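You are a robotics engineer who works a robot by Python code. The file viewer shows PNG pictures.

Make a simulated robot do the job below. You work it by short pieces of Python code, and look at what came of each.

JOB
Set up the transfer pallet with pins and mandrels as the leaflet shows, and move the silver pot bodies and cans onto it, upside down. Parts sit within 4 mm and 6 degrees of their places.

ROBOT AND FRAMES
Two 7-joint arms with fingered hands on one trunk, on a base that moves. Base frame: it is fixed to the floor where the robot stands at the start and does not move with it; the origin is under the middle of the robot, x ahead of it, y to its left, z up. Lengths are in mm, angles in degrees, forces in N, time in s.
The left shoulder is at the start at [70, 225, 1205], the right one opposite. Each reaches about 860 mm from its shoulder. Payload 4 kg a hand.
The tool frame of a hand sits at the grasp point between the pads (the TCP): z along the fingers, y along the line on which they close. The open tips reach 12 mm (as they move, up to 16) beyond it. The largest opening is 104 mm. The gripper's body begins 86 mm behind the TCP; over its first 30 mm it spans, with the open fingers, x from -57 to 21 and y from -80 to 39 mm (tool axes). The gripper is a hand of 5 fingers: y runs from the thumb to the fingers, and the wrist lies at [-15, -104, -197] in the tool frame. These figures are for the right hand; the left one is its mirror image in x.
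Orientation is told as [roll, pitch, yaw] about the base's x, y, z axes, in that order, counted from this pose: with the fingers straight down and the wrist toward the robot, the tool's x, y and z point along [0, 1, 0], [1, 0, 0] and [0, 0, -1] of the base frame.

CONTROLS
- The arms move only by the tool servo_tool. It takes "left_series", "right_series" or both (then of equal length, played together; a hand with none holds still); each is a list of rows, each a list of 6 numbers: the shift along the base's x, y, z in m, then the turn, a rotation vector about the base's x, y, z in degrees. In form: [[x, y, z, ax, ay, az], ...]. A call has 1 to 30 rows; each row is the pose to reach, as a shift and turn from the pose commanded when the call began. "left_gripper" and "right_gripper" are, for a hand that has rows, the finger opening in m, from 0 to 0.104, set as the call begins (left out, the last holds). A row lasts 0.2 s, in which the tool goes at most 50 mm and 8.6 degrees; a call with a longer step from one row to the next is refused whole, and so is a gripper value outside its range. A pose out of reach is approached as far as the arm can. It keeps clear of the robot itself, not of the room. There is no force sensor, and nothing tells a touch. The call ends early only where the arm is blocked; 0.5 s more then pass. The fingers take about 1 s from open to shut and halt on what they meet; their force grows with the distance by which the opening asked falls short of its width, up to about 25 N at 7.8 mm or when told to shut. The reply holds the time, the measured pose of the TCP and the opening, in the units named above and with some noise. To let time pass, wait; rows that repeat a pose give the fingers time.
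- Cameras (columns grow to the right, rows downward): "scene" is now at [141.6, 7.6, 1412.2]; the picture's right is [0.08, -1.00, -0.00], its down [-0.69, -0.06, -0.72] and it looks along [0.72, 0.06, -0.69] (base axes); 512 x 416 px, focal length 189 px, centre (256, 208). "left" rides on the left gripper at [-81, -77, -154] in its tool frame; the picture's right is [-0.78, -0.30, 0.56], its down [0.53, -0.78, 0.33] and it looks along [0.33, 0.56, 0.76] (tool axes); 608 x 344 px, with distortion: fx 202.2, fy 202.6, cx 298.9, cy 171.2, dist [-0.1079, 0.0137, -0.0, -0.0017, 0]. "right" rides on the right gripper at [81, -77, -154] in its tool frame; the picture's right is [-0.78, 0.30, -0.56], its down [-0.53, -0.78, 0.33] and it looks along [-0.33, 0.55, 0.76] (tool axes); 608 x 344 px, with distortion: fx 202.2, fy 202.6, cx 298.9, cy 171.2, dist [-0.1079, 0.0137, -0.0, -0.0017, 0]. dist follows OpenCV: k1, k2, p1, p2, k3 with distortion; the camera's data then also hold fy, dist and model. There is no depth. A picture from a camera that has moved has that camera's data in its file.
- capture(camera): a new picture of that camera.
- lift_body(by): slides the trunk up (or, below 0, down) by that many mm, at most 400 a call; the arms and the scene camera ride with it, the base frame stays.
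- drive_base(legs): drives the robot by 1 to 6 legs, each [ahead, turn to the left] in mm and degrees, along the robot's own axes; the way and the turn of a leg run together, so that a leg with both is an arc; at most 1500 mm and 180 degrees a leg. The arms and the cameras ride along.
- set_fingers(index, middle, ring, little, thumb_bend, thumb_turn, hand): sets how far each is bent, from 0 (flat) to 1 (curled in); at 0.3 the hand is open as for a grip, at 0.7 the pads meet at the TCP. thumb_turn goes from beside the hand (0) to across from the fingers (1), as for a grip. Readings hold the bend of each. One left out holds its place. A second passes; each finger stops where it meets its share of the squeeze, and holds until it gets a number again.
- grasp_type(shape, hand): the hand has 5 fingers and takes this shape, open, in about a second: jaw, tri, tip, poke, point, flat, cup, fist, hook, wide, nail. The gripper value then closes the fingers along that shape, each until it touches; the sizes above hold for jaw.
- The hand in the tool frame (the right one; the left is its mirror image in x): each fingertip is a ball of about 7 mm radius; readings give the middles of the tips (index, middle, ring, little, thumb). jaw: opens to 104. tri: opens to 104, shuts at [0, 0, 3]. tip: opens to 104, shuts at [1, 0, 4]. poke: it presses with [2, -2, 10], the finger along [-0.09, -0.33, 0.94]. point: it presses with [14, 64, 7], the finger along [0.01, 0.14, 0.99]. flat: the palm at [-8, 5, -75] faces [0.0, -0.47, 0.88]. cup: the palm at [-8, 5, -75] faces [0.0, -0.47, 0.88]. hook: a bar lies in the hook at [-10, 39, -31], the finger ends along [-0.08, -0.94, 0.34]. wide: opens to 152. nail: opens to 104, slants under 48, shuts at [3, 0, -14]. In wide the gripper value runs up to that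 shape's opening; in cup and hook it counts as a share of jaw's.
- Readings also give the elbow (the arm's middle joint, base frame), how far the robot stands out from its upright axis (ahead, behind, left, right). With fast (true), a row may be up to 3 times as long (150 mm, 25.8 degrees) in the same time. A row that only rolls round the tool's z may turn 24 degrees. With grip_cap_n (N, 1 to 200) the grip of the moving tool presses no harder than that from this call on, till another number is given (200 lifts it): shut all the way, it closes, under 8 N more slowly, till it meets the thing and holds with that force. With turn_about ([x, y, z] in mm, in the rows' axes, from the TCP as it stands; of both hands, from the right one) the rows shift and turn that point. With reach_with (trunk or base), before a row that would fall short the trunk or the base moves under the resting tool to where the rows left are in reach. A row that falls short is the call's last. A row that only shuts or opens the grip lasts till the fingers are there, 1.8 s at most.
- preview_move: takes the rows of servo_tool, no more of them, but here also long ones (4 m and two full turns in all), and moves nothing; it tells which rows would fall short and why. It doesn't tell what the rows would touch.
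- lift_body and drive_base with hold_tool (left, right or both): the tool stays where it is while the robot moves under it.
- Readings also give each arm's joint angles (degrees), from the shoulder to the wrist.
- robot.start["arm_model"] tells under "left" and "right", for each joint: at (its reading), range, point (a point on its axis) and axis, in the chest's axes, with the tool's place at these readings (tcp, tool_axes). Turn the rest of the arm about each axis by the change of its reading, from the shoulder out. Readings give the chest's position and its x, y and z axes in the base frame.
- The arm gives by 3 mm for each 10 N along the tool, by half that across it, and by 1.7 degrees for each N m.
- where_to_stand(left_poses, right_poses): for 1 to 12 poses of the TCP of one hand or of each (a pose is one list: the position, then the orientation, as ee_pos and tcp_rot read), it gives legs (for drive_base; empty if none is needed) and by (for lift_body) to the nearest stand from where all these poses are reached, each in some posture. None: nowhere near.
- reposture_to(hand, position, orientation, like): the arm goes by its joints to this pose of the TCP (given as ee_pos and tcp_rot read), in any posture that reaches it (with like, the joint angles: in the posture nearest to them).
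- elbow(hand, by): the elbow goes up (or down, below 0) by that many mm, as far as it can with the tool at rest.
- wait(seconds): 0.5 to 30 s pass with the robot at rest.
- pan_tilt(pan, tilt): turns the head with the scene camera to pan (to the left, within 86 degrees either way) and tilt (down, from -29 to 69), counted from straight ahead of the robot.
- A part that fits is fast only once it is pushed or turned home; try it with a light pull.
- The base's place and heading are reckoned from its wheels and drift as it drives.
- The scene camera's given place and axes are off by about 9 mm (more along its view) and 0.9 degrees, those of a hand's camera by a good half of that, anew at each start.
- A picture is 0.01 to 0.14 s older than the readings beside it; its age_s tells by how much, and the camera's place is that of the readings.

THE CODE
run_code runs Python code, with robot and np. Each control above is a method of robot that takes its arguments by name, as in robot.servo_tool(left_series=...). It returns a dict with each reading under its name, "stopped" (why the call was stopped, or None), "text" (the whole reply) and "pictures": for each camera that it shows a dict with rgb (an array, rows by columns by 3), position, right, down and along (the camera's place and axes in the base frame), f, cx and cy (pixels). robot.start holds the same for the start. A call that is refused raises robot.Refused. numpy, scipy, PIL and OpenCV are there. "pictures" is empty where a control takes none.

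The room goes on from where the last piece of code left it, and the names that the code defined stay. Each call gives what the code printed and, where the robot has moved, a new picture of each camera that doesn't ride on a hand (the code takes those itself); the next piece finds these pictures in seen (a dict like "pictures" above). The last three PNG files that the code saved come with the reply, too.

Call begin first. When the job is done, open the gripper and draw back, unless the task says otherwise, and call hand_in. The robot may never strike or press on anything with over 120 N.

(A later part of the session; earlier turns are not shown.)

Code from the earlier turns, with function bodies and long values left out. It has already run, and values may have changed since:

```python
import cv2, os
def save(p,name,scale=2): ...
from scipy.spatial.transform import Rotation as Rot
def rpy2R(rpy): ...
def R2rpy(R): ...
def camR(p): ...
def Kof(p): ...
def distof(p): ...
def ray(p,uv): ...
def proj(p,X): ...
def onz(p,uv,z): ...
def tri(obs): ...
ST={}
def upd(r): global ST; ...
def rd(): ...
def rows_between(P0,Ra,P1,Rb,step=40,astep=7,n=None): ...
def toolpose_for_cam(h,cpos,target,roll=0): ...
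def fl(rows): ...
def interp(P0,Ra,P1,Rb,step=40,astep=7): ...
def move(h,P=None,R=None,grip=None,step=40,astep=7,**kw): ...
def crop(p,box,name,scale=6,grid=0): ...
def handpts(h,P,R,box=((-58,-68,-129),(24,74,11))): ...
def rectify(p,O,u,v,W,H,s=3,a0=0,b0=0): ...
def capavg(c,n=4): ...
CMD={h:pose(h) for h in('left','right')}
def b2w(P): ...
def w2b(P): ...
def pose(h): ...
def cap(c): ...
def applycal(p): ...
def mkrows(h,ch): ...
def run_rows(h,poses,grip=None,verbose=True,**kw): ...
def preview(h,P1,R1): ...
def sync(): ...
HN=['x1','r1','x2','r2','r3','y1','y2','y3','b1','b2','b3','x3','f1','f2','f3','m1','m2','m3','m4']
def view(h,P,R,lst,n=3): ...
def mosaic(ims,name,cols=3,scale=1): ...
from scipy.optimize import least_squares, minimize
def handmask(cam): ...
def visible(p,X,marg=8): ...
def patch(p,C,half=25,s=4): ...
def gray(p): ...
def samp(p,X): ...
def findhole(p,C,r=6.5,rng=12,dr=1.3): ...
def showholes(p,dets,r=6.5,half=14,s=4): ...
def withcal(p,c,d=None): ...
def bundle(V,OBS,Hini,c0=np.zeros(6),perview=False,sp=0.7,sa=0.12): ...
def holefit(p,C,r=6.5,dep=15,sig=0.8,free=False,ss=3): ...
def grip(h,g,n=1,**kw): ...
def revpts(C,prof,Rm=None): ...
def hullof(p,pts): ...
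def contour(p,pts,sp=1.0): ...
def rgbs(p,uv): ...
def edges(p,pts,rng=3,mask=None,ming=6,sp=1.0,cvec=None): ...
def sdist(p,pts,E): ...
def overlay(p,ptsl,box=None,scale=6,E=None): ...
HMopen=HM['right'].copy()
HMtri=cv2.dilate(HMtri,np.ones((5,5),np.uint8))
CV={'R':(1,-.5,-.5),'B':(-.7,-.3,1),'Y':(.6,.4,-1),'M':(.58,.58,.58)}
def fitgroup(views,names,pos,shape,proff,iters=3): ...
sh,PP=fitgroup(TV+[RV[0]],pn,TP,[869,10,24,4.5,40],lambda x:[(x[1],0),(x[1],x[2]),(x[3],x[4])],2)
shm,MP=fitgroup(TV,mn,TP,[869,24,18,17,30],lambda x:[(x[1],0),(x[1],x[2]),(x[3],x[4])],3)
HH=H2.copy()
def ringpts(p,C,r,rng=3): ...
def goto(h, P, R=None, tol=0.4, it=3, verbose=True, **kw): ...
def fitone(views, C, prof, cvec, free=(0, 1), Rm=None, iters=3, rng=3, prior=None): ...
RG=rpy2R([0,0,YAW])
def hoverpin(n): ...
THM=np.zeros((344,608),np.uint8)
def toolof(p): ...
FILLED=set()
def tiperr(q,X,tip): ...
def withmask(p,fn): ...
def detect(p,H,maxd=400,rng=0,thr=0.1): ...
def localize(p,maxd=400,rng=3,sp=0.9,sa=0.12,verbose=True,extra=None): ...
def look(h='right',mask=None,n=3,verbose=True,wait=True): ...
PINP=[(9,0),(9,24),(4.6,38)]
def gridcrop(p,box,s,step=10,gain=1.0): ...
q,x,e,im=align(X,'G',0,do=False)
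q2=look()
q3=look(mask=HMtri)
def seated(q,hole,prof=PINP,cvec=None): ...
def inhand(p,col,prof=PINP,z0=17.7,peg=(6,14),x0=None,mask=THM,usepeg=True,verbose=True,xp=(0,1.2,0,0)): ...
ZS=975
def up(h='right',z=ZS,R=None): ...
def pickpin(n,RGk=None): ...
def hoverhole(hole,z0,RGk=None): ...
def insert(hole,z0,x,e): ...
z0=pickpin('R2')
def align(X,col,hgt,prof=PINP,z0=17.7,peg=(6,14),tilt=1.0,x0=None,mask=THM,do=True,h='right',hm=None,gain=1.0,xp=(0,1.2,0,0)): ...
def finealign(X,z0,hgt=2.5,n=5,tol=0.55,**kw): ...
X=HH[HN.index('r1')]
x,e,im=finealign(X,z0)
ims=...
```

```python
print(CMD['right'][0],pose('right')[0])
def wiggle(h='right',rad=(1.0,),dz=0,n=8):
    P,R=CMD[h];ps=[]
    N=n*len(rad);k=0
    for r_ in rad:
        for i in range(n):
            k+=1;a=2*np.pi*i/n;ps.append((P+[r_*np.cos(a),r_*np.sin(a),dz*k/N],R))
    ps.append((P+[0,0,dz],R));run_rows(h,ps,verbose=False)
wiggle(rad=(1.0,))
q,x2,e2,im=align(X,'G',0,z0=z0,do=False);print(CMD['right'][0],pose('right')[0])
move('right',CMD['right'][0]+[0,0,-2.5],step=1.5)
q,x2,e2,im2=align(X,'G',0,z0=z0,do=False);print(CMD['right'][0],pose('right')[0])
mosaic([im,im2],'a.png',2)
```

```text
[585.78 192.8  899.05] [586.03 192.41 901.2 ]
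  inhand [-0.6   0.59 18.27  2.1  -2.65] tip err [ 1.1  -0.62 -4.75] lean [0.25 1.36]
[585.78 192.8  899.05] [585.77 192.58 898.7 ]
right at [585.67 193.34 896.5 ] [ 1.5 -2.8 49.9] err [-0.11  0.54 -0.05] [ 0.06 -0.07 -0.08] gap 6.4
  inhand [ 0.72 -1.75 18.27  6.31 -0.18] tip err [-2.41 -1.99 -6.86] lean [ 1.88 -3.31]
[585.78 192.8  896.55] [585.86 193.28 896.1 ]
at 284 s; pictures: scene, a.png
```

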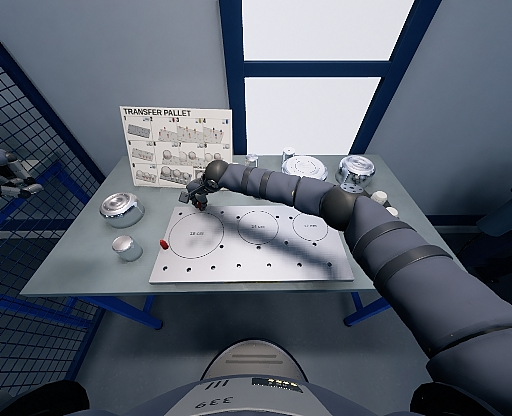

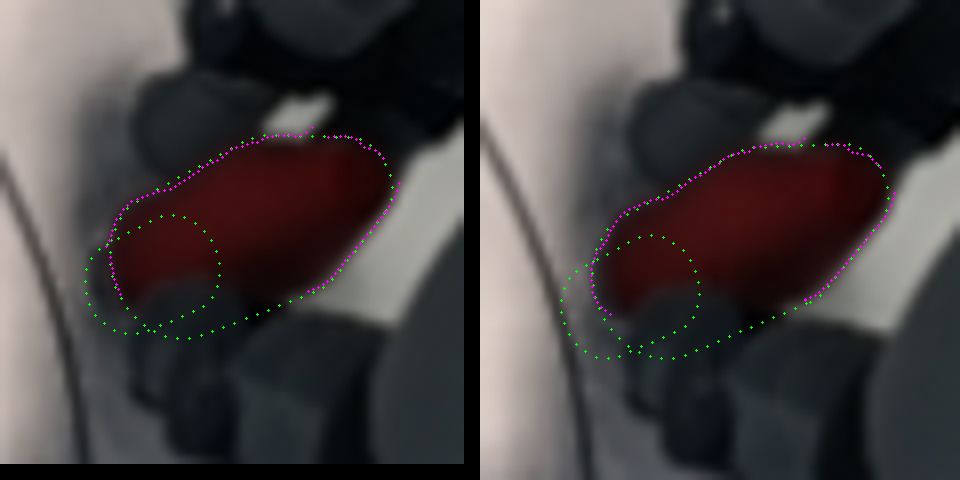

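```python
def zlag(h='right'):
    q=look(h,verbose=False);return (q['toolL'][0][2]+pose(h)[0][2])/2-CMD[h][0][2],q
def finish(hole,z0,prof=PINP,op=34,lift=45,cvec=None):
    P=CMD['right'][0].copy();P[2]=870.1+z0-1.3
    move('right',P,step=1.5,verbose=False)
    print('lag at seat',round(zlag()[0],1))
    grip('right',op,5)
    move('right',CMD['right'][0]+[0,0,lift],step=8,verbose=False)
    FILLED.add(hole);q3=look(mask=HMtri,verbose=False)
    return seated(q3,hole,prof,cvec)
def insert(hole,z0,x,e,**kw):
    X=HH[HN.index(hole)]
    move('right',CMD['right'][0]+np.r_[-e[:2]*.6,-e[2]-3.5],step=1.5,verbose=False)
    wiggle(rad=(0.9,),dz=-1.5)
    l,q=zlag();print('lag',round(l,1),'tip z',round(q['toolL'][0][2]-z0-14-870.1,1))
    if l>1.4:
        wiggle(rad=(1.3,1.9));l,q=zlag();print('lag2',round(l,1))
    im=crop(q,(265,175,335,245),None,7)
    if l>1.4: print('NOT IN?');return False,[im]
    move('right',CMD['right'][0]+[0,0,-3],step=1.5,verbose=False)
    l,q=zlag();print('lag3',round(l,1));im2=crop(q,(265,175,335,245),None,7)
    if l>1.6: print('NOT IN?');return False,[im,im2]
    return True,[im2,finish(hole,z0,**kw)]
def hoverhole(hole,z0,RGk=None):
    RGk=RG if RGk is None else RGk
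    X=HH[HN.index(hole)];tip=np.array([0,0.8,z0+14])
    T=X-RGk@tip
    move('right',np.r_[T[:2],ZS],RGk,verbose=False)
    move('right',T+[0,0,9],RGk,step=15,verbose=False);ims=[]
    q,x,e,im=align(X,'G',4,z0=z0,tilt=0.8);ims.append(im)
    x,e,im=finealign(X,z0);ims.append(im)
    return x,e,ims
im=finish('r1',z0)
z0=pickpin('R1')
x,e,ims=hoverhole('r3',z0);mosaic([im]+ims,'a.png',4)
```

```text
lag at seat 1.0
seated r1 dz 0.55 res 0.31 | dxy [ 0.39 -0.14] 0.23 [63]
hover: rel err [ 0.96 -0.54  1.17] [70] 0.17
pin in tool [-0.42  0.69 17.58] [69] 0.14
gap 7.4 [[9.4, 12.8, 4.1], [-8.9, 12.6, 3.7]] [-0.2, -12.5, 3.7] z0 17.822065992711316
  inhand [-1.08  1.82 17.82  2.88  0.7 ] tip err [ 2.62 -0.59  8.6 ] lean [ 1.72 -2.02]
  inhand [-1.06  1.92 17.82  2.7   0.75] tip err [-0.81  0.33  3.66] lean [ 0.04 -0.75]
  inhand [-0.99  1.9  17.82  2.83  0.87] tip err [-0.84  0.62  2.41] lean [ 0.1  -0.96]
  inhand [-1.03  1.9  17.82  2.83  0.87] tip err [ 0.53 -0.03  2.85] lean [ 0.1  -0.91]
at 315 s; pictures: scene, a.png
```

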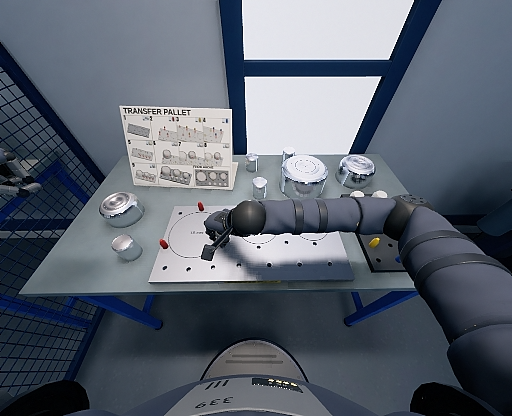

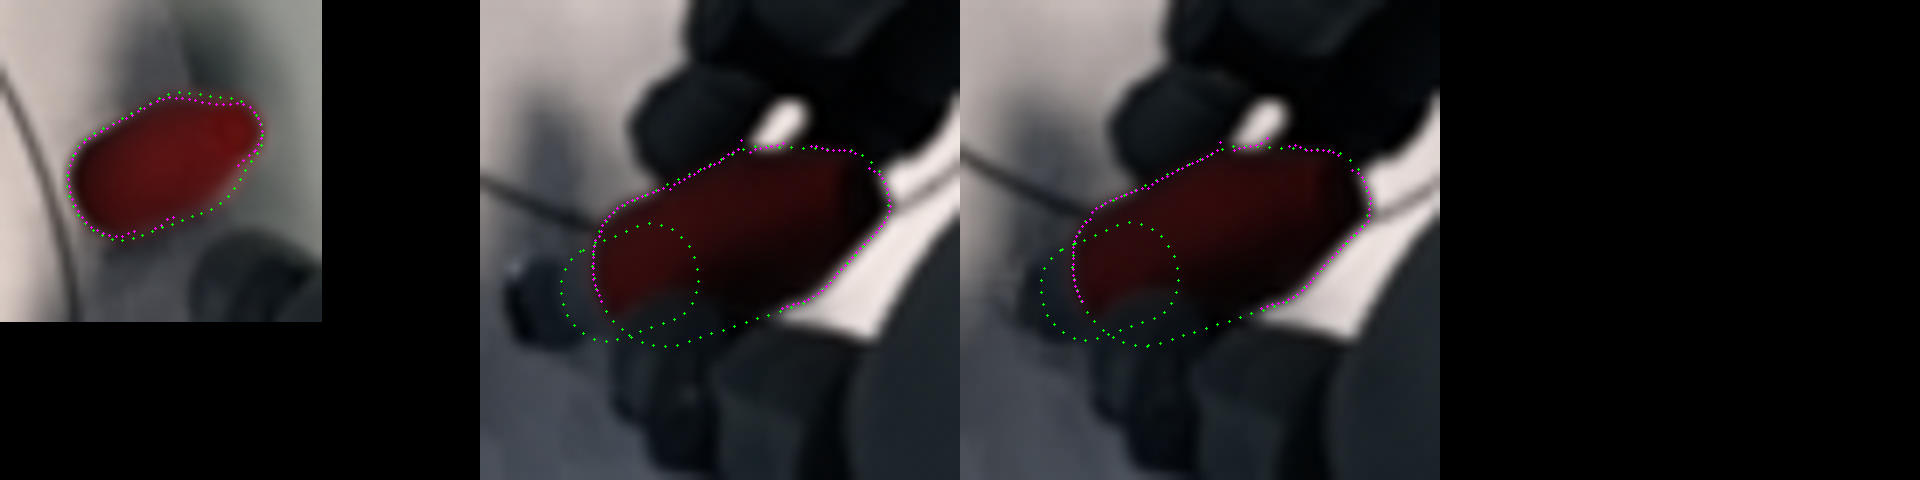

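```python
ok,ims=insert('r3',z0,x,e)
if ok:
    z0=pickpin('Y2')
    x,e,i2=hoverhole('y1',z0);ims+=i2
mosaic(ims,'a.png',4)
```

```text
lag 0.2 tip z -4.5
lag3 0.4
lag at seat 1.1
seated r3 dz 0.32 res 0.24 | dxy [ 0.25 -0.01] 0.2 [71]
hover: rel err [0.16 0.02 0.14] [70] 0.13
pin in tool [-1.64  1.1  18.15] [71] 0.15
gap 7.9 [[9.7, 8.0, 5.0], [-8.6, 11.5, 3.8]] [-0.1, -13.6, 2.4] z0 18.112454153962915
  inhand [-2.56 -0.6  18.11  2.32 -2.29] tip err [ 3.31 -4.17  7.67] lean [3.25 0.56]
  inhand [-2.45 -1.58 18.11  3.73 -1.12] tip err [-2.32 -0.99  4.54] lean [ 1.14 -1.91]
  inhand [-2.38 -1.23 18.11  3.47 -0.98] tip err [-0.33  1.    2.53] lean [ 0.78 -1.77]
  inhand [-2.46 -1.36 18.11  4.25 -1.44] tip err [-0.35 -0.17  2.29] lean [ 1.65 -1.87]
at 349 s; pictures: scene, a.png
```

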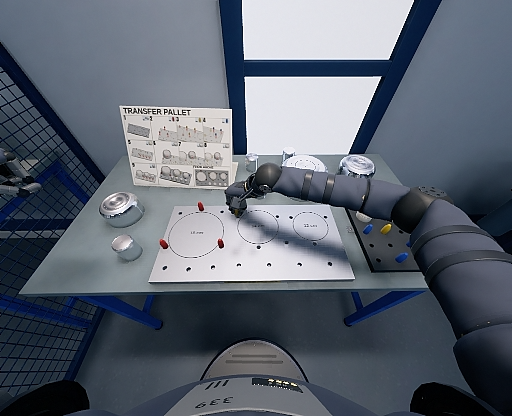

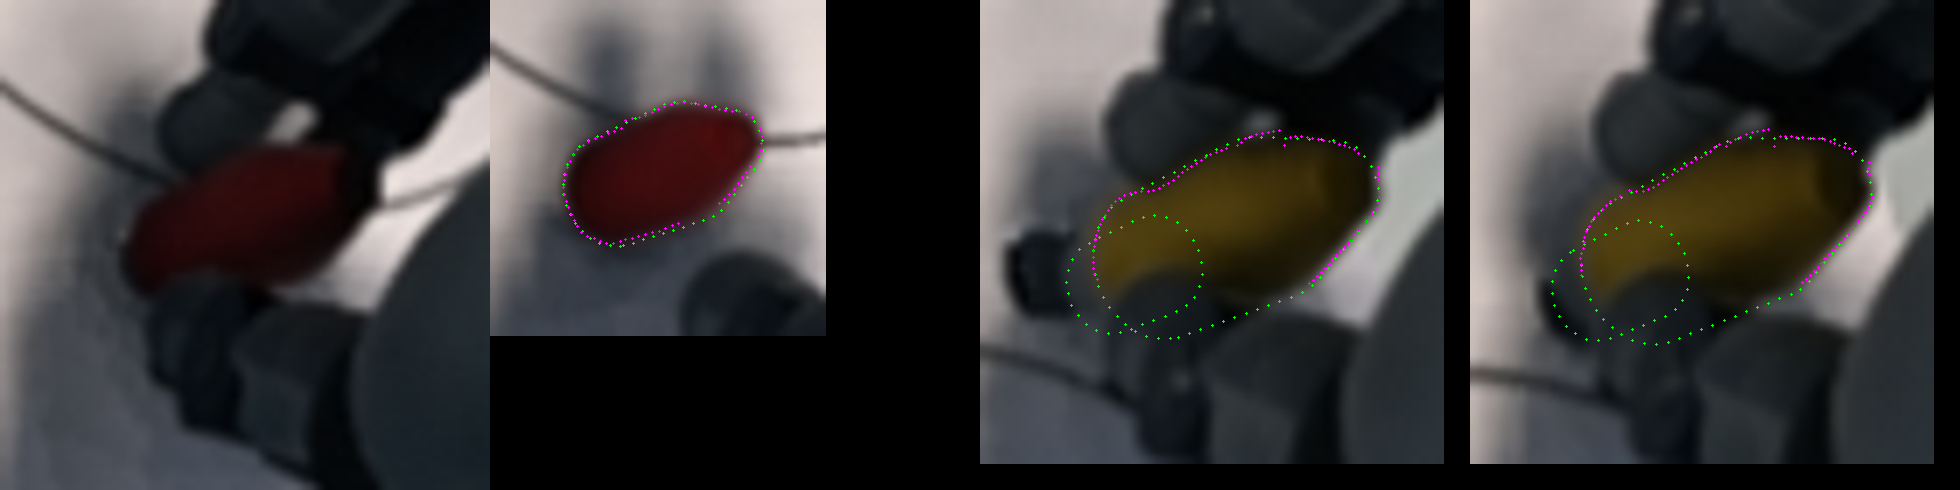

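```python
cv2.fillPoly(THM,[np.array([(288,194),(298,190),(299,199),(290,204)],np.int32)],1)
X=HH[HN.index('y1')]
x,e,im=finealign(X,z0)
ok,ims=insert('y1',z0,x,e);ims=[im]+ims
if ok:
    z0=pickpin('Y3')
    x,e,i2=hoverhole('y2',z0);ims+=i2[1:]
mosaic(ims,'a.png',4)
```

```text
inhand [-2.29 -1.12 18.11  3.95 -1.22] tip err [-0.25  0.16  2.31] lean [ 1.29 -1.85]
lag 0.4 tip z -3.4
lag3 0.0
lag at seat 1.5
seated y1 dz 0.72 res 0.27 | dxy [ 0.46 -0.3 ] 0.15 [60]
hover: rel err [ 0.7   0.47 -0.16] [71] 0.1
pin in tool [ 0.39  1.42 18.  ] [67] 0.09
gap 10.5 [[8.5, 11.4, 3.9], [-8.2, 12.1, 2.3]] [-0.3, -14.0, 2.6] z0 18.0332169265248
  inhand [-0.89 -0.25 18.03  2.02 -4.06] tip err [ 0.87 -1.81  9.05] lean [4.18 1.87]
  inhand [-0.5   0.5  18.03  0.71 -3.28] tip err [1.04 0.62 4.52] lean [-0.37  0.88]
  inhand [ 0.33 -0.26 18.03  2.61  0.23] tip err [-2.37  0.1   2.76] lean [-1.17 -3.11]
  inhand [ 0.32  0.21 18.03  2.   -0.35] tip err [0.06 0.47 2.39] lean [-1.25 -2.25]
at 384 s; pictures: scene, a.png
```

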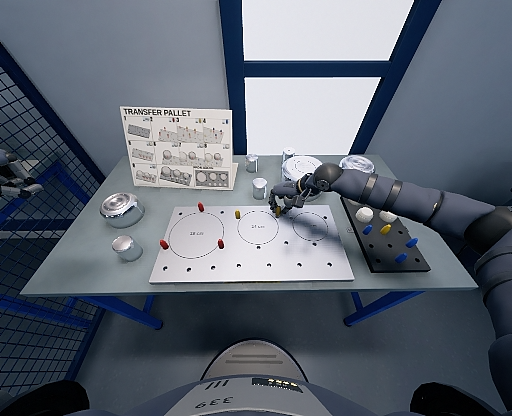

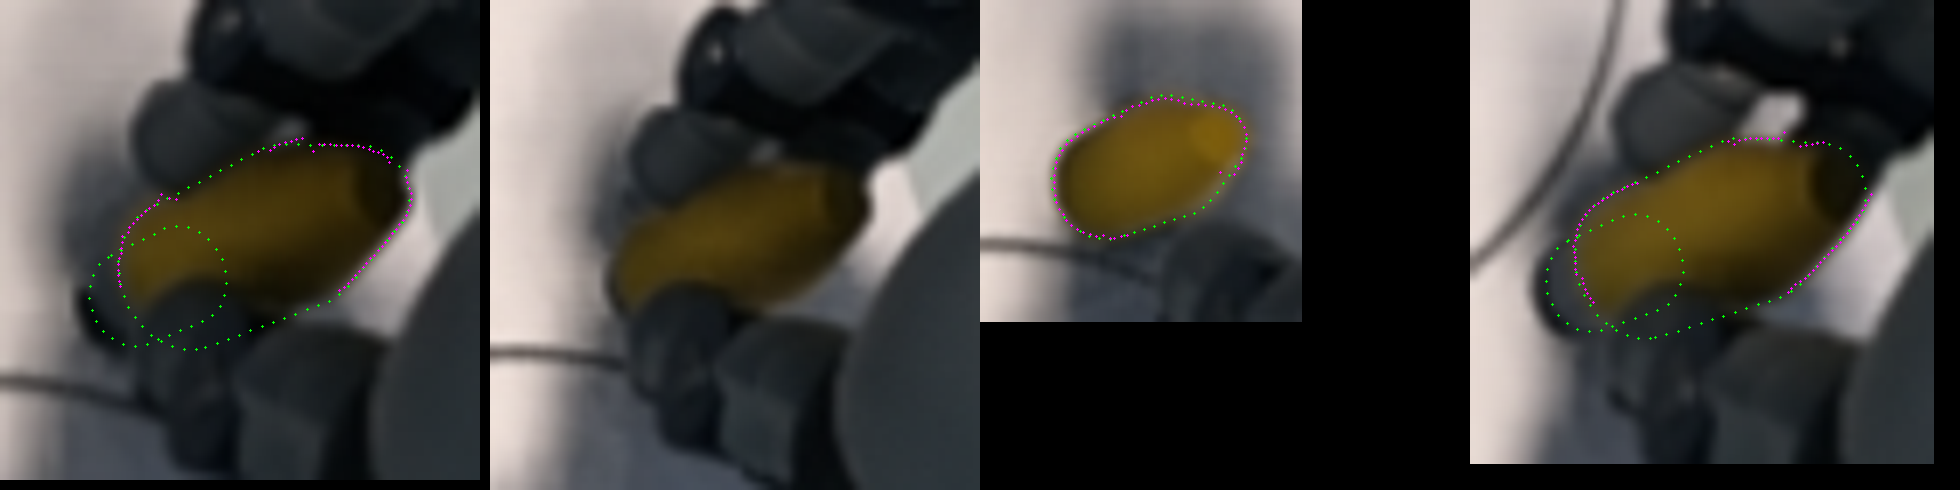

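```python
ok,ims=insert('y2',z0,x,e)
if ok:
    z0=pickpin('Y1')
    x,e,i2=hoverhole('y3',z0);ims+=i2
mosaic(ims,'a.png',4)
```

```text
lag -0.2 tip z -5.4
lag3 -0.2
lag at seat 2.1
seated y2 dz 1.46 res 0.14 | dxy [ 0.77 -0.16] 0.12 [63]
hover: rel err [ 0.29  0.73 -0.11] [72] 0.15
pin in tool [ 0.41  0.02 18.06] [68] 0.13
gap 8.3 [[9.3, 9.5, 3.8], [-8.6, 9.2, 4.2]] [-0.1, -15.0, 2.9] z0 18.061516709592865
  inhand [ 0.36 -1.63 18.06  2.44  2.53] tip err [-1.24 -1.62  7.35] lean [ 0.18 -3.26]
  inhand [ 0.15 -1.6  18.06  2.89  0.52] tip err [-0.12 -0.86  4.4 ] lean [1.86 0.35]
  inhand [ 0.09 -1.68 18.06  2.92  0.06] tip err [ 0.4  -0.92  2.97] lean [2.18 0.71]
  inhand [ 0.06 -1.71 18.06  2.95 -0.01] tip err [0.51 0.3  2.67] lean [2.3  0.68]
  inhand [ 0.17 -1.74 18.06  3.07  0.19] tip err [-0.55  0.39  2.41] lean [2.2  0.55]
  inhand [ 0.09 -1.75 18.06  3.1   0.07] tip err [-0.32  0.5   3.21] lean [2.3  0.59]
at 418 s; pictures: scene, a.png
```

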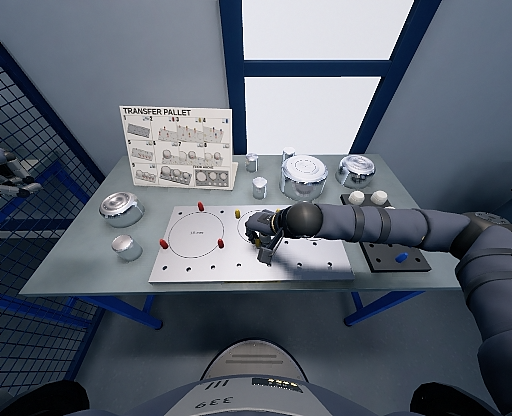

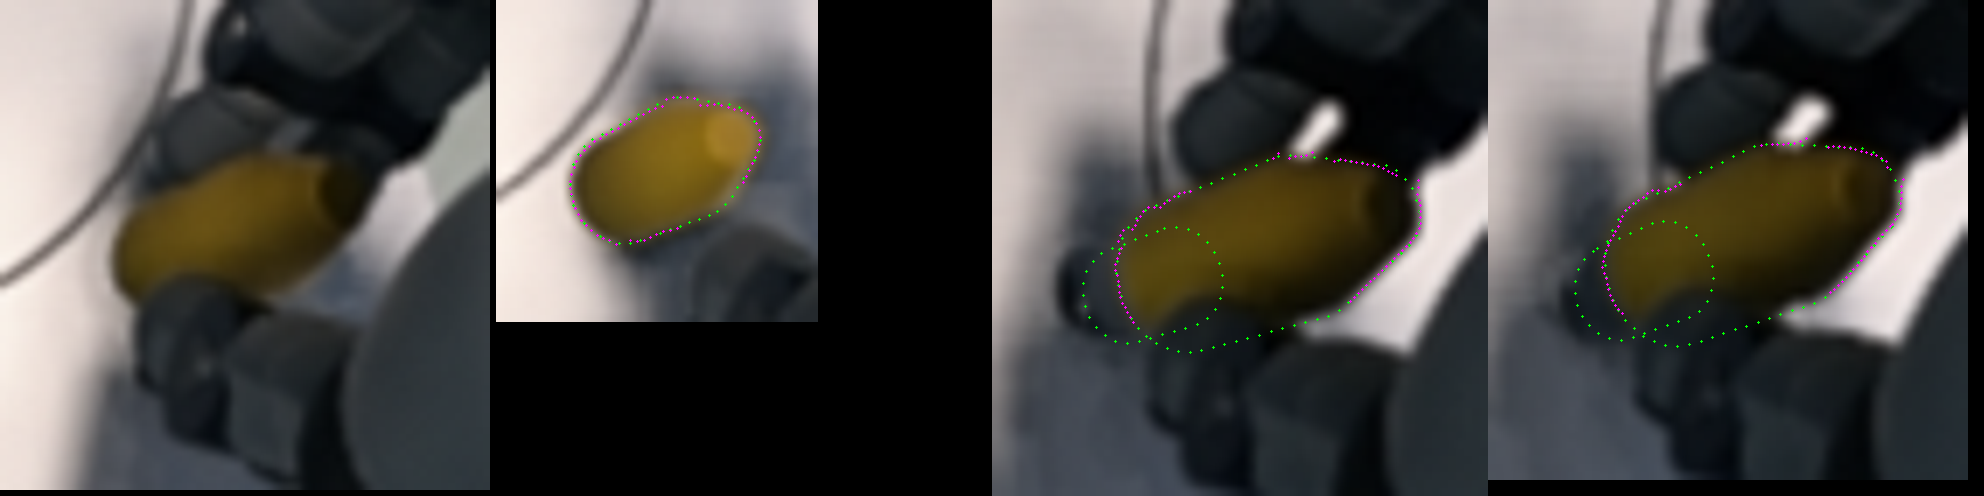

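```python
ok,ims=insert('y3',z0,x,e)
if ok:
    z0=pickpin('B3')
    x,e,i2=hoverhole('b1',z0);ims+=i2
mosaic(ims,'a.png',4)
```

```text
lag -0.8 tip z -6.4
lag3 -0.4
lag at seat 0.9
seated y3 dz 0.37 res 0.2 | dxy [ 0.24 -0.05] 0.19 [68]
hover: rel err [ 0.97 -1.62  0.12] [66] 0.14
pin in tool [ 0.76  2.05 16.59] [64] 0.15
gap 8.8 [[8.2, 8.9, 4.1], [-9.0, 8.6, 3.6]] [-0.2, -15.1, 3.5] z0 17.328415035091837
  inhand [-0.96 -0.61 17.33  4.36 -2.03] tip err [ 1.17 -1.04  9.71] lean [ 4.51 -1.24]
  inhand [-0.99 -1.2  17.33  2.4  -0.9 ] tip err [-1.5  -0.1   3.89] lean [-1.06  0.07]
  inhand [-1.15 -1.24 17.33  3.38 -1.02] tip err [-0.15 -0.46  2.53] lean [-0.24 -0.45]
at 450 s; pictures: scene, a.png
```

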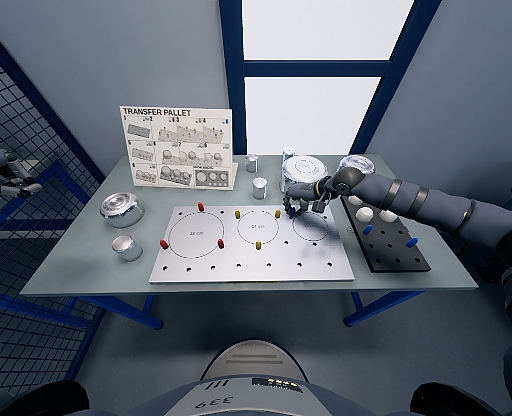

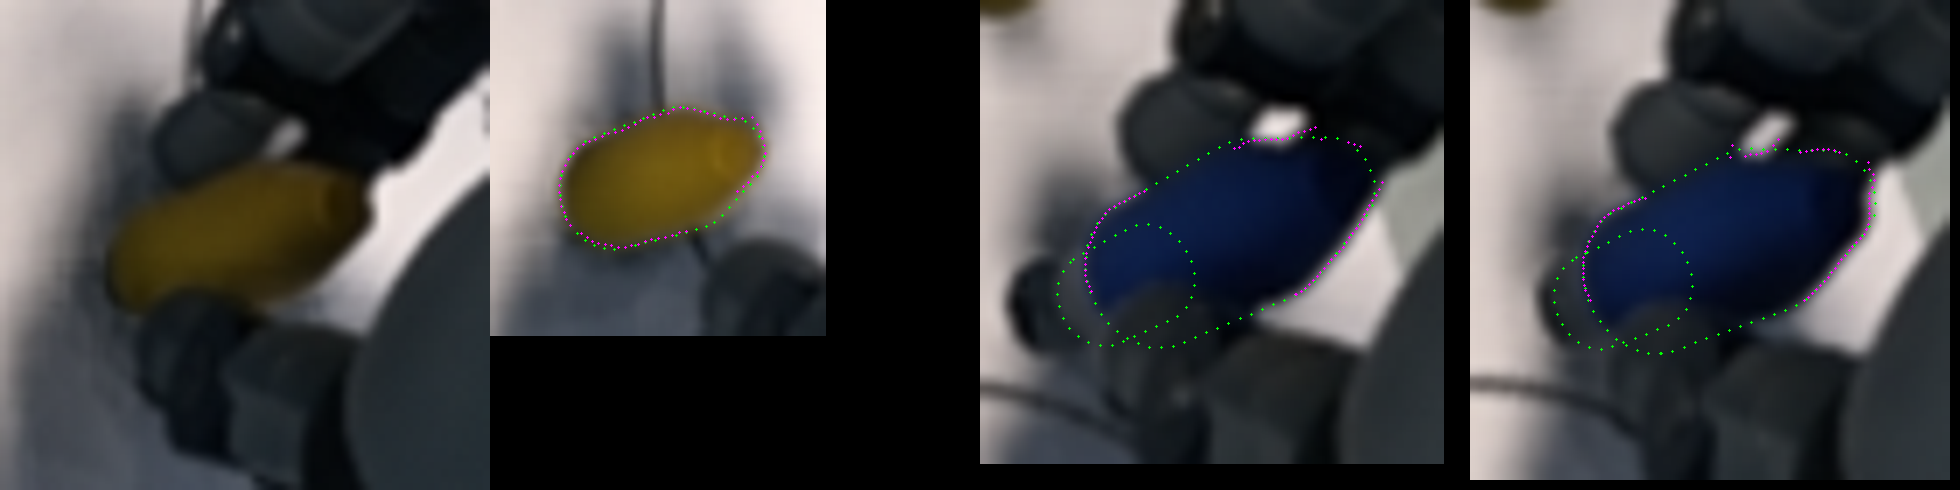

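```python
ok,ims=insert('b1',z0,x,e,op=27)
if ok:
    z0=pickpin('B2')
    x,e,i2=hoverhole('b2',z0);ims+=i2
mosaic(ims,'a.png',4)
```

```text
lag -0.5 tip z -5.8
lag3 -0.6
lag at seat 0.9
seated b1 dz 0.43 res 0.23 | dxy [ 0.33 -0.25] 0.09 [63]
hover: rel err [ 0.8   1.63 -0.71] [77] 0.11
pin in tool [ 0.3  -0.18 18.67] [69] 0.16
gap 11.4 [[7.3, 11.7, 4.0], [-9.0, 9.7, 4.1]] [-0.5, -14.1, 3.2] z0 18.36545292620508
  inhand [ 0.1   0.18 18.37  1.92 -0.85] tip err [-0.43 -0.37 10.01] lean [ 2.1 -0.5]
  inhand [ 0.19  0.32 18.37  1.25 -0.79] tip err [0.75 0.05 3.66] lean [0.02 0.33]
  inhand [ 0.19  0.29 18.37  1.33 -0.81] tip err [-0.24  0.07  3.47] lean [0.11 0.31]
at 482 s; pictures: scene, a.png
```

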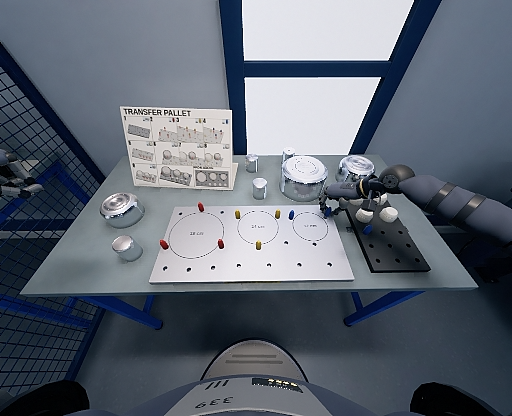

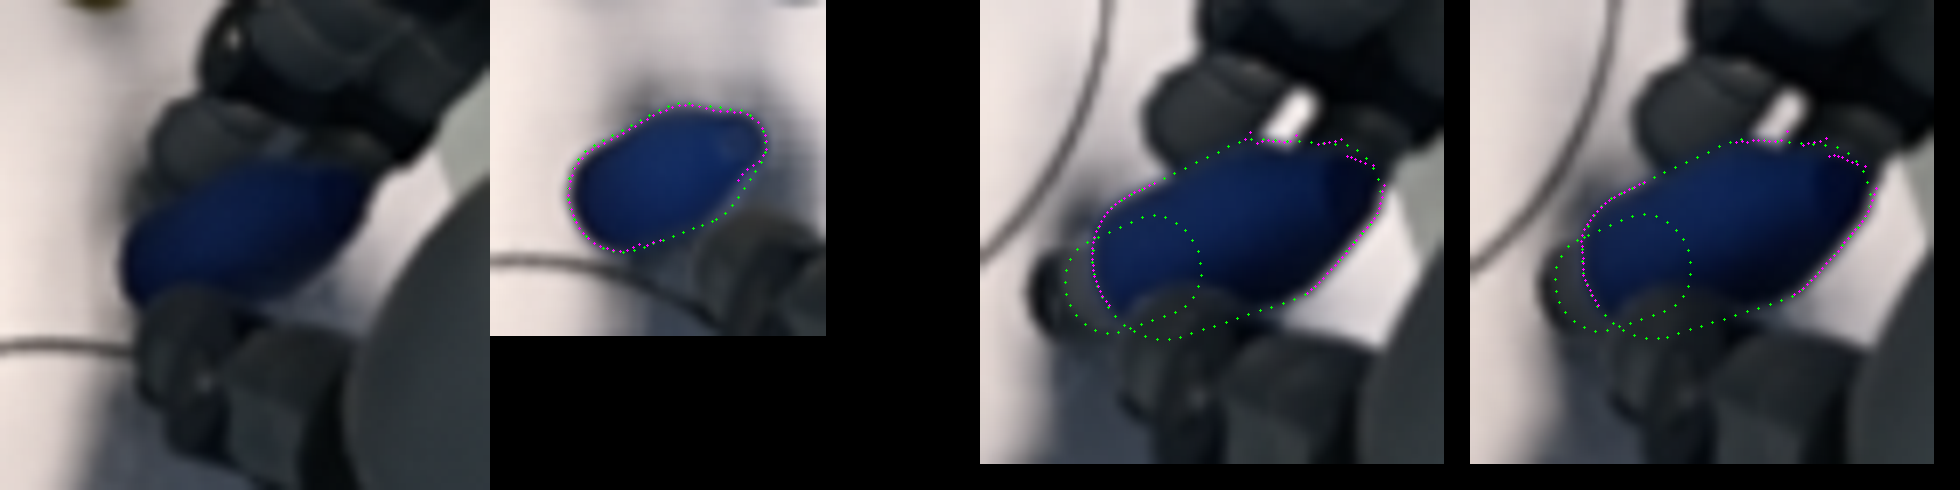

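```python
ok,ims=insert('b2',z0,x,e)
if ok:
    z0=pickpin('B1')
    x,e,i2=hoverhole('b3',z0);ims+=i2
mosaic(ims,'a.png',4)
```

```text
lag 0.8 tip z -5.6
lag3 1.1
lag at seat 1.5
seated b2 dz 0.89 res 0.18 | dxy [ 0.5  -0.01] 0.15 [69]
hover: rel err [ 2.23  0.93 -0.09] [72] 0.18
pin in tool [ 0.54  0.17 18.5 ] [68] 0.15
gap 11.4 [[7.7, 10.8, 3.4], [-9.8, 10.8, 4.0]] [-1.1, -14.0, 2.4] z0 18.278181858760888
  inhand [ 0.06 -0.55 18.28  4.18 -0.08] tip err [-2.18 -1.75  8.58] lean [ 3.23 -2.85]
  inhand [ 0.74 -0.42 18.28  5.04  1.98] tip err [-0.18  1.2   4.73] lean [ 0.1  -2.67]
  inhand [ 0.7  -0.51 18.28  4.55  1.8 ] tip err [0.1  0.19 2.45] lean [-0.22 -2.16]
at 510 s; pictures: scene, a.png
```

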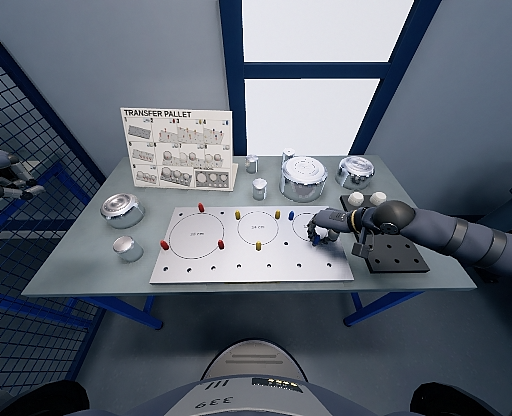

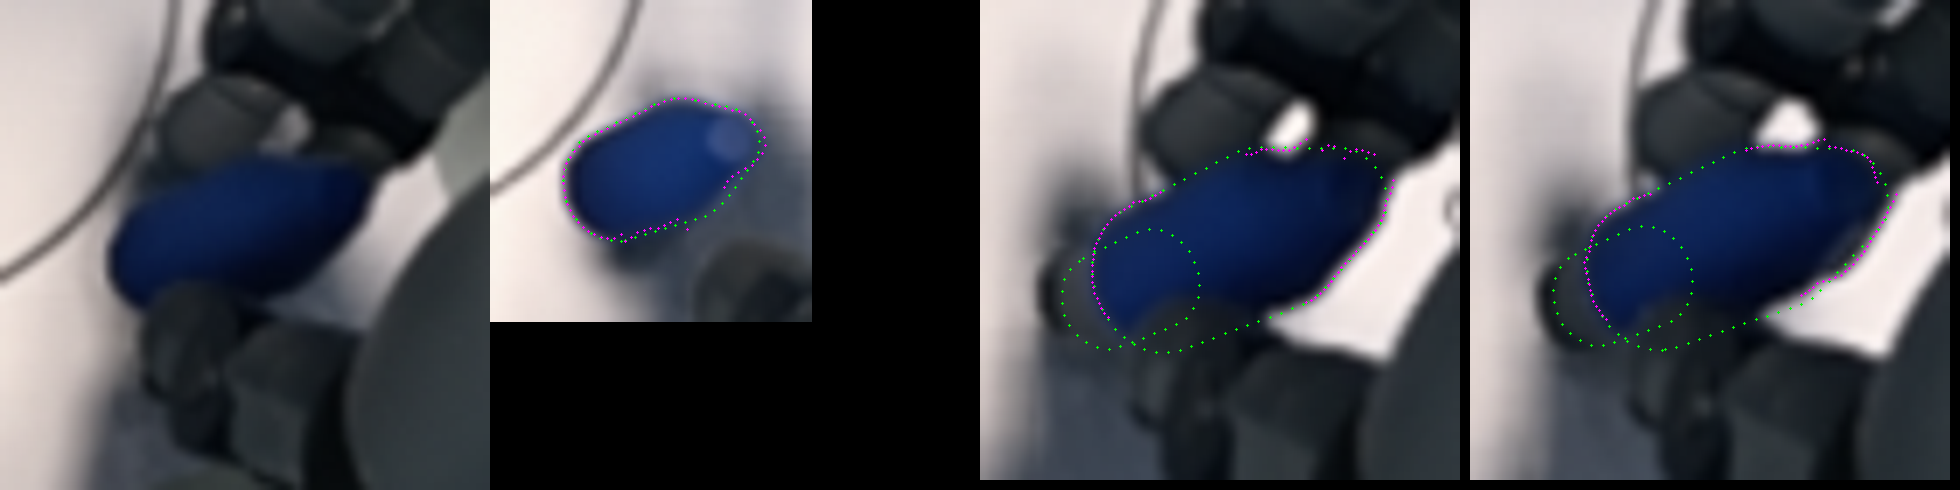

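```python
ok,ims=insert('b3',z0,x,e)
assert ok
up(z=990)
CK=[]
for P,R in[([470,-200,990],[0,0,0]),([480,-120,980],[0,0,80]),([490,-30,990],[0,0,10]),([480,60,990],[0,0,70]),([470,150,990],[0,0,30])]:
    move('right',np.array(P,float),R,verbose=False);CK.append(look(mask=HMtri))
COL={'r':'R','y':'Y','b':'B'}
def checkall(views,names,prof):
    for n in names:
        X=HH[HN.index(n)];vs=[q for q in views if withmask(q,lambda:visible(q,X+[0,0,20],15)) and np.linalg.norm(X-q['position'])<380]
        if not vs: print(n,'unseen');continue
        x,ne,res,ims=fitone(vs,X,prof,None,free=(0,1,2) if len(vs)>1 else (2,));print(n,x[:3],ne,round(res,2))
checkall(CK,['r1','r2','r3','y1','y2','y3','b1','b2','b3'],PINP)
mosaic(CK,'a.png',3)
```

```text
lag -0.2 tip z -4.7
lag3 0.7
lag at seat 1.8
seated b3 dz 0.66 res 0.2 | dxy [0.41 0.06] 0.18 [70]
loc ['x3', 'm2', 'm3', 'm4'] [('14', 92), ('12', 92)] [ 0.96  0.25  0.4  -0.06 -0.03 -0.01] res 2.7 0.22
loc ['x3', 'f3', 'm1', 'm2', 'm3', 'm4'] [('14', 50), ('12', 82)] [ 0.3   1.31  0.06 -0.03  0.04 -0.11] res 1.1 0.33
loc ['x1', 'x2', 'x3', 'f3', 'm1', 'm2'] [('18', 72), ('14', 87), ('12', 17)] [ 0.08 -1.44  0.57  0.   -0.08 -0.07] res 2.5 0.28
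loc ['f1', 'f2', 'f3', 'm1', 'm2'] [('18', 48), ('14', 78)] [ 0.47  0.9  -0.4   0.07  0.06  0.01] res 2.0 0.41
loc ['x1', 'f1', 'f2', 'f3'] [('18', 97), ('14', 26)] [ 1.69 -0.2  -0.56  0.08 -0.04 -0.04] res 1.7 0.29
r1 [0.   0.   0.82] [70] 0.24
r2 [ 0.41  1.3  -0.97] [59, 65] 0.25
r3 [-0.16  0.17  0.54] [70, 59, 62] 0.25
y1 [0.7  0.67 0.01] [81, 60] 0.17
y2 [ 0.6  -0.07  0.69] [63, 38, 42] 0.18
y3 [-0.13 -0.16  1.4 ] [79, 60, 57, 58] 0.14
b1 [0.   0.   0.34] [60] 0.28
b2 unseen
b3 [ 0.03 -0.11  0.76] [58, 65, 67] 0.17
at 535 s; pictures: scene, a.png
```

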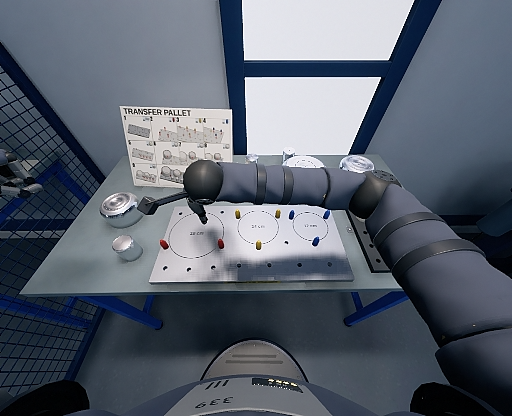

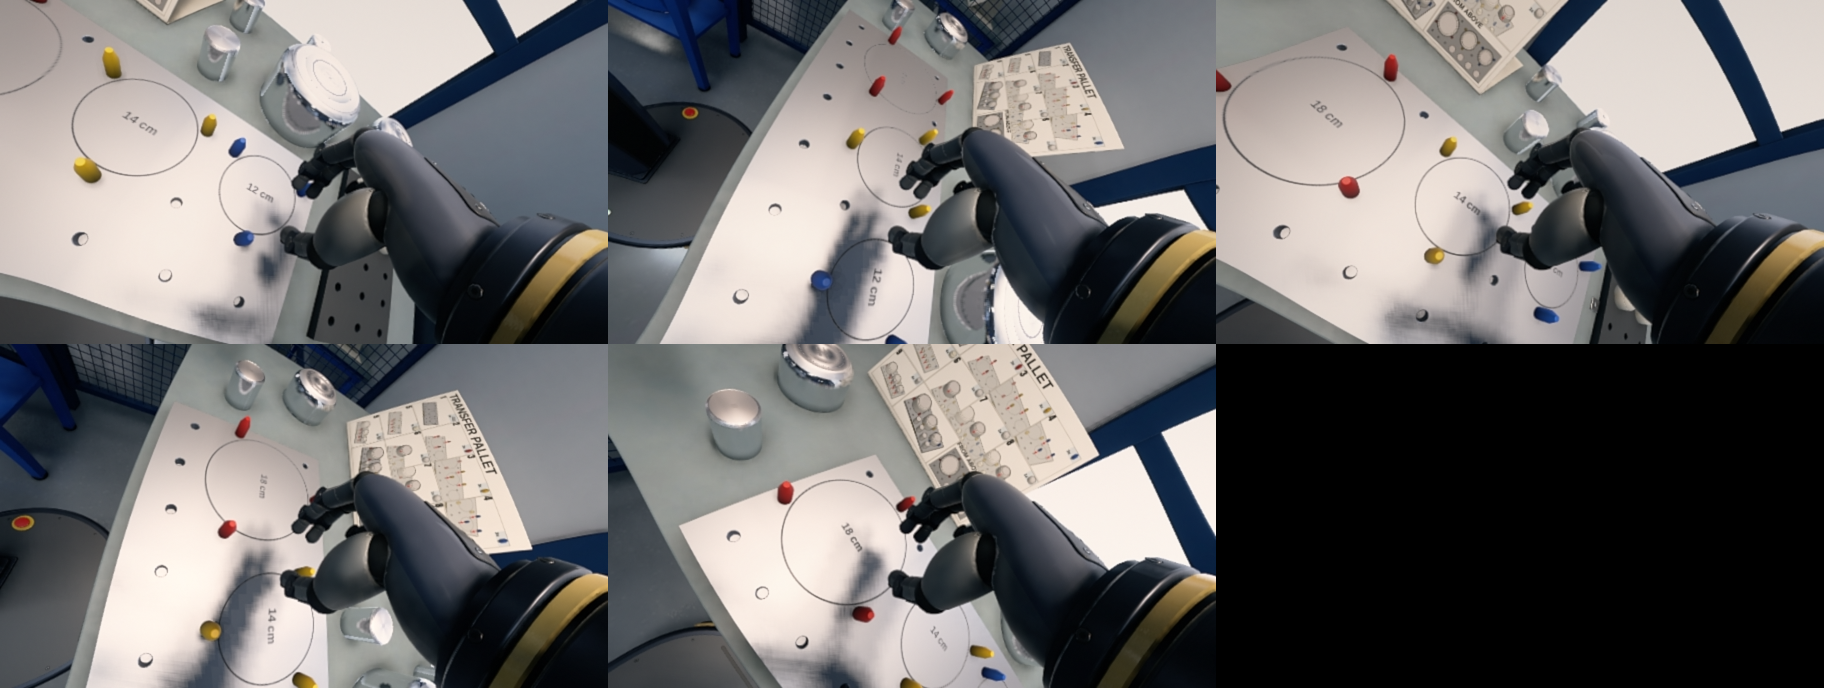

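```python
MANP=[(25,0),(25,18.6),(18,32.3)]
for n in MP: MP[n][2]=870.4
RM=rpy2R([0,0,50])
HMman=HMopen|HMtri
def approach_man(n):
    up();T=MP[n]-RM@np.array([0,0.6,0])
    move('right',np.r_[T[:2],ZS],RM,grip=68,verbose=False)
    move('right',T+[0,0,55],RM,verbose=False,step=20);rd()
    p=capavg('right',3);p['mask']=HMman
    x,ne,res,ims=fitone([p],MP[n],MANP,None)
    P,R=toolof(p);d=(MP[n]+x[:3]-P)-(RM@np.array([0,0.6,0])-[0,0,55])
    print('hover: rel err',d,ne,round(res,2))
    assert np.linalg.norm(d[:2])<4 and ne[0]>30
    move('right',CMD['right'][0]+np.r_[d[:2]*0.7,-40],step=10,verbose=False);rd()
    p=capavg('right',3);p['mask']=HMopen
    x,ne,res,i2=fitone([p],MP[n],MANP,None);P,R=toolof(p);t=R.T@(MP[n]+x[:3]-P)
    print('in tool',t,ne,round(res,2))
    return t,ims+i2,p
t,ims,p=approach_man('M3')
mosaic(ims+[crop(p,(230,130,380,280),None,4)],'a.png',3)
```

```text
hover: rel err [-0.51  0.29  0.63] [117] 0.23
in tool [-0.18  1.34 15.8 ] [122] 0.17
at 542 s; pictures: scene, a.png
```

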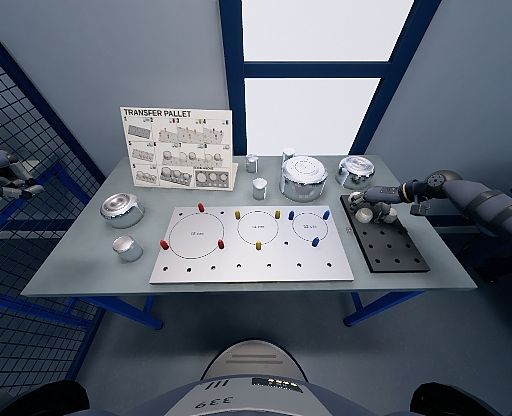

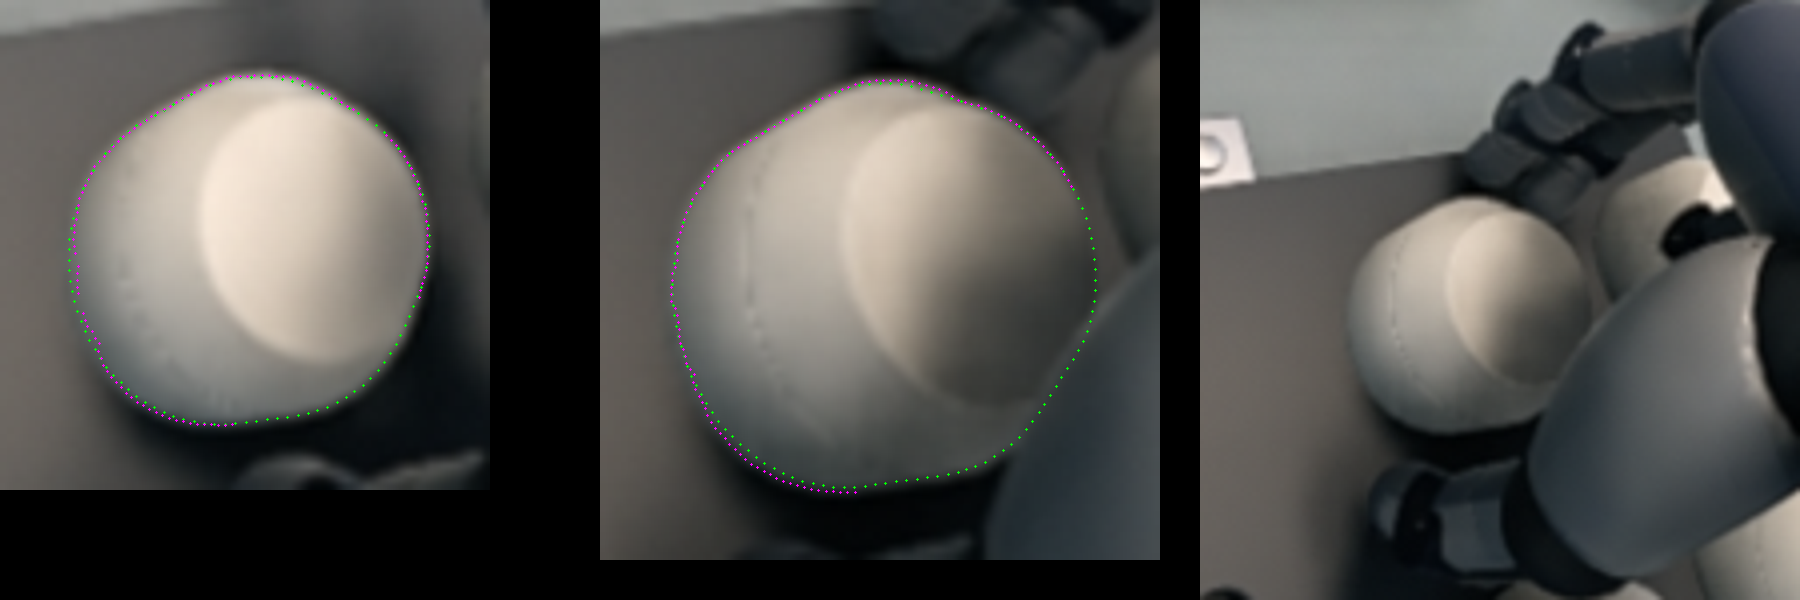

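```python
z0=(t[2]+CMD['right'][0][2]-870.3)/2
grip('right',0,6,grip_cap_n=15);rd()
p1=capavg('right',3);print(ST['right_finger_gap'],ST['right_fingertips'])
move('right',CMD['right'][0]+[0,0,18],step=3,verbose=False)
up();rd();print(ST['right_finger_gap'],ST['right_fingertips'])
p2=capavg('right',3)
mosaic([gridcrop(q,(250,160,360,270),7) for q in(p1,p2)],'a.png',2)
```

```text
42.1 [[8.8, 27.5, 3.4], [-7.4, 27.1, 3.9], [-25.4, -3.8, -65.9], [-36.7, -6.2, -70.5], [0.1, -29.2, 3.1]]
42.0 [[8.8, 27.5, 3.4], [-7.4, 27.1, 3.9], [-25.4, -3.8, -65.9], [-36.7, -6.2, -70.5], [1.0, -28.7, 3.4]]
at 548 s; pictures: scene, a.png
```

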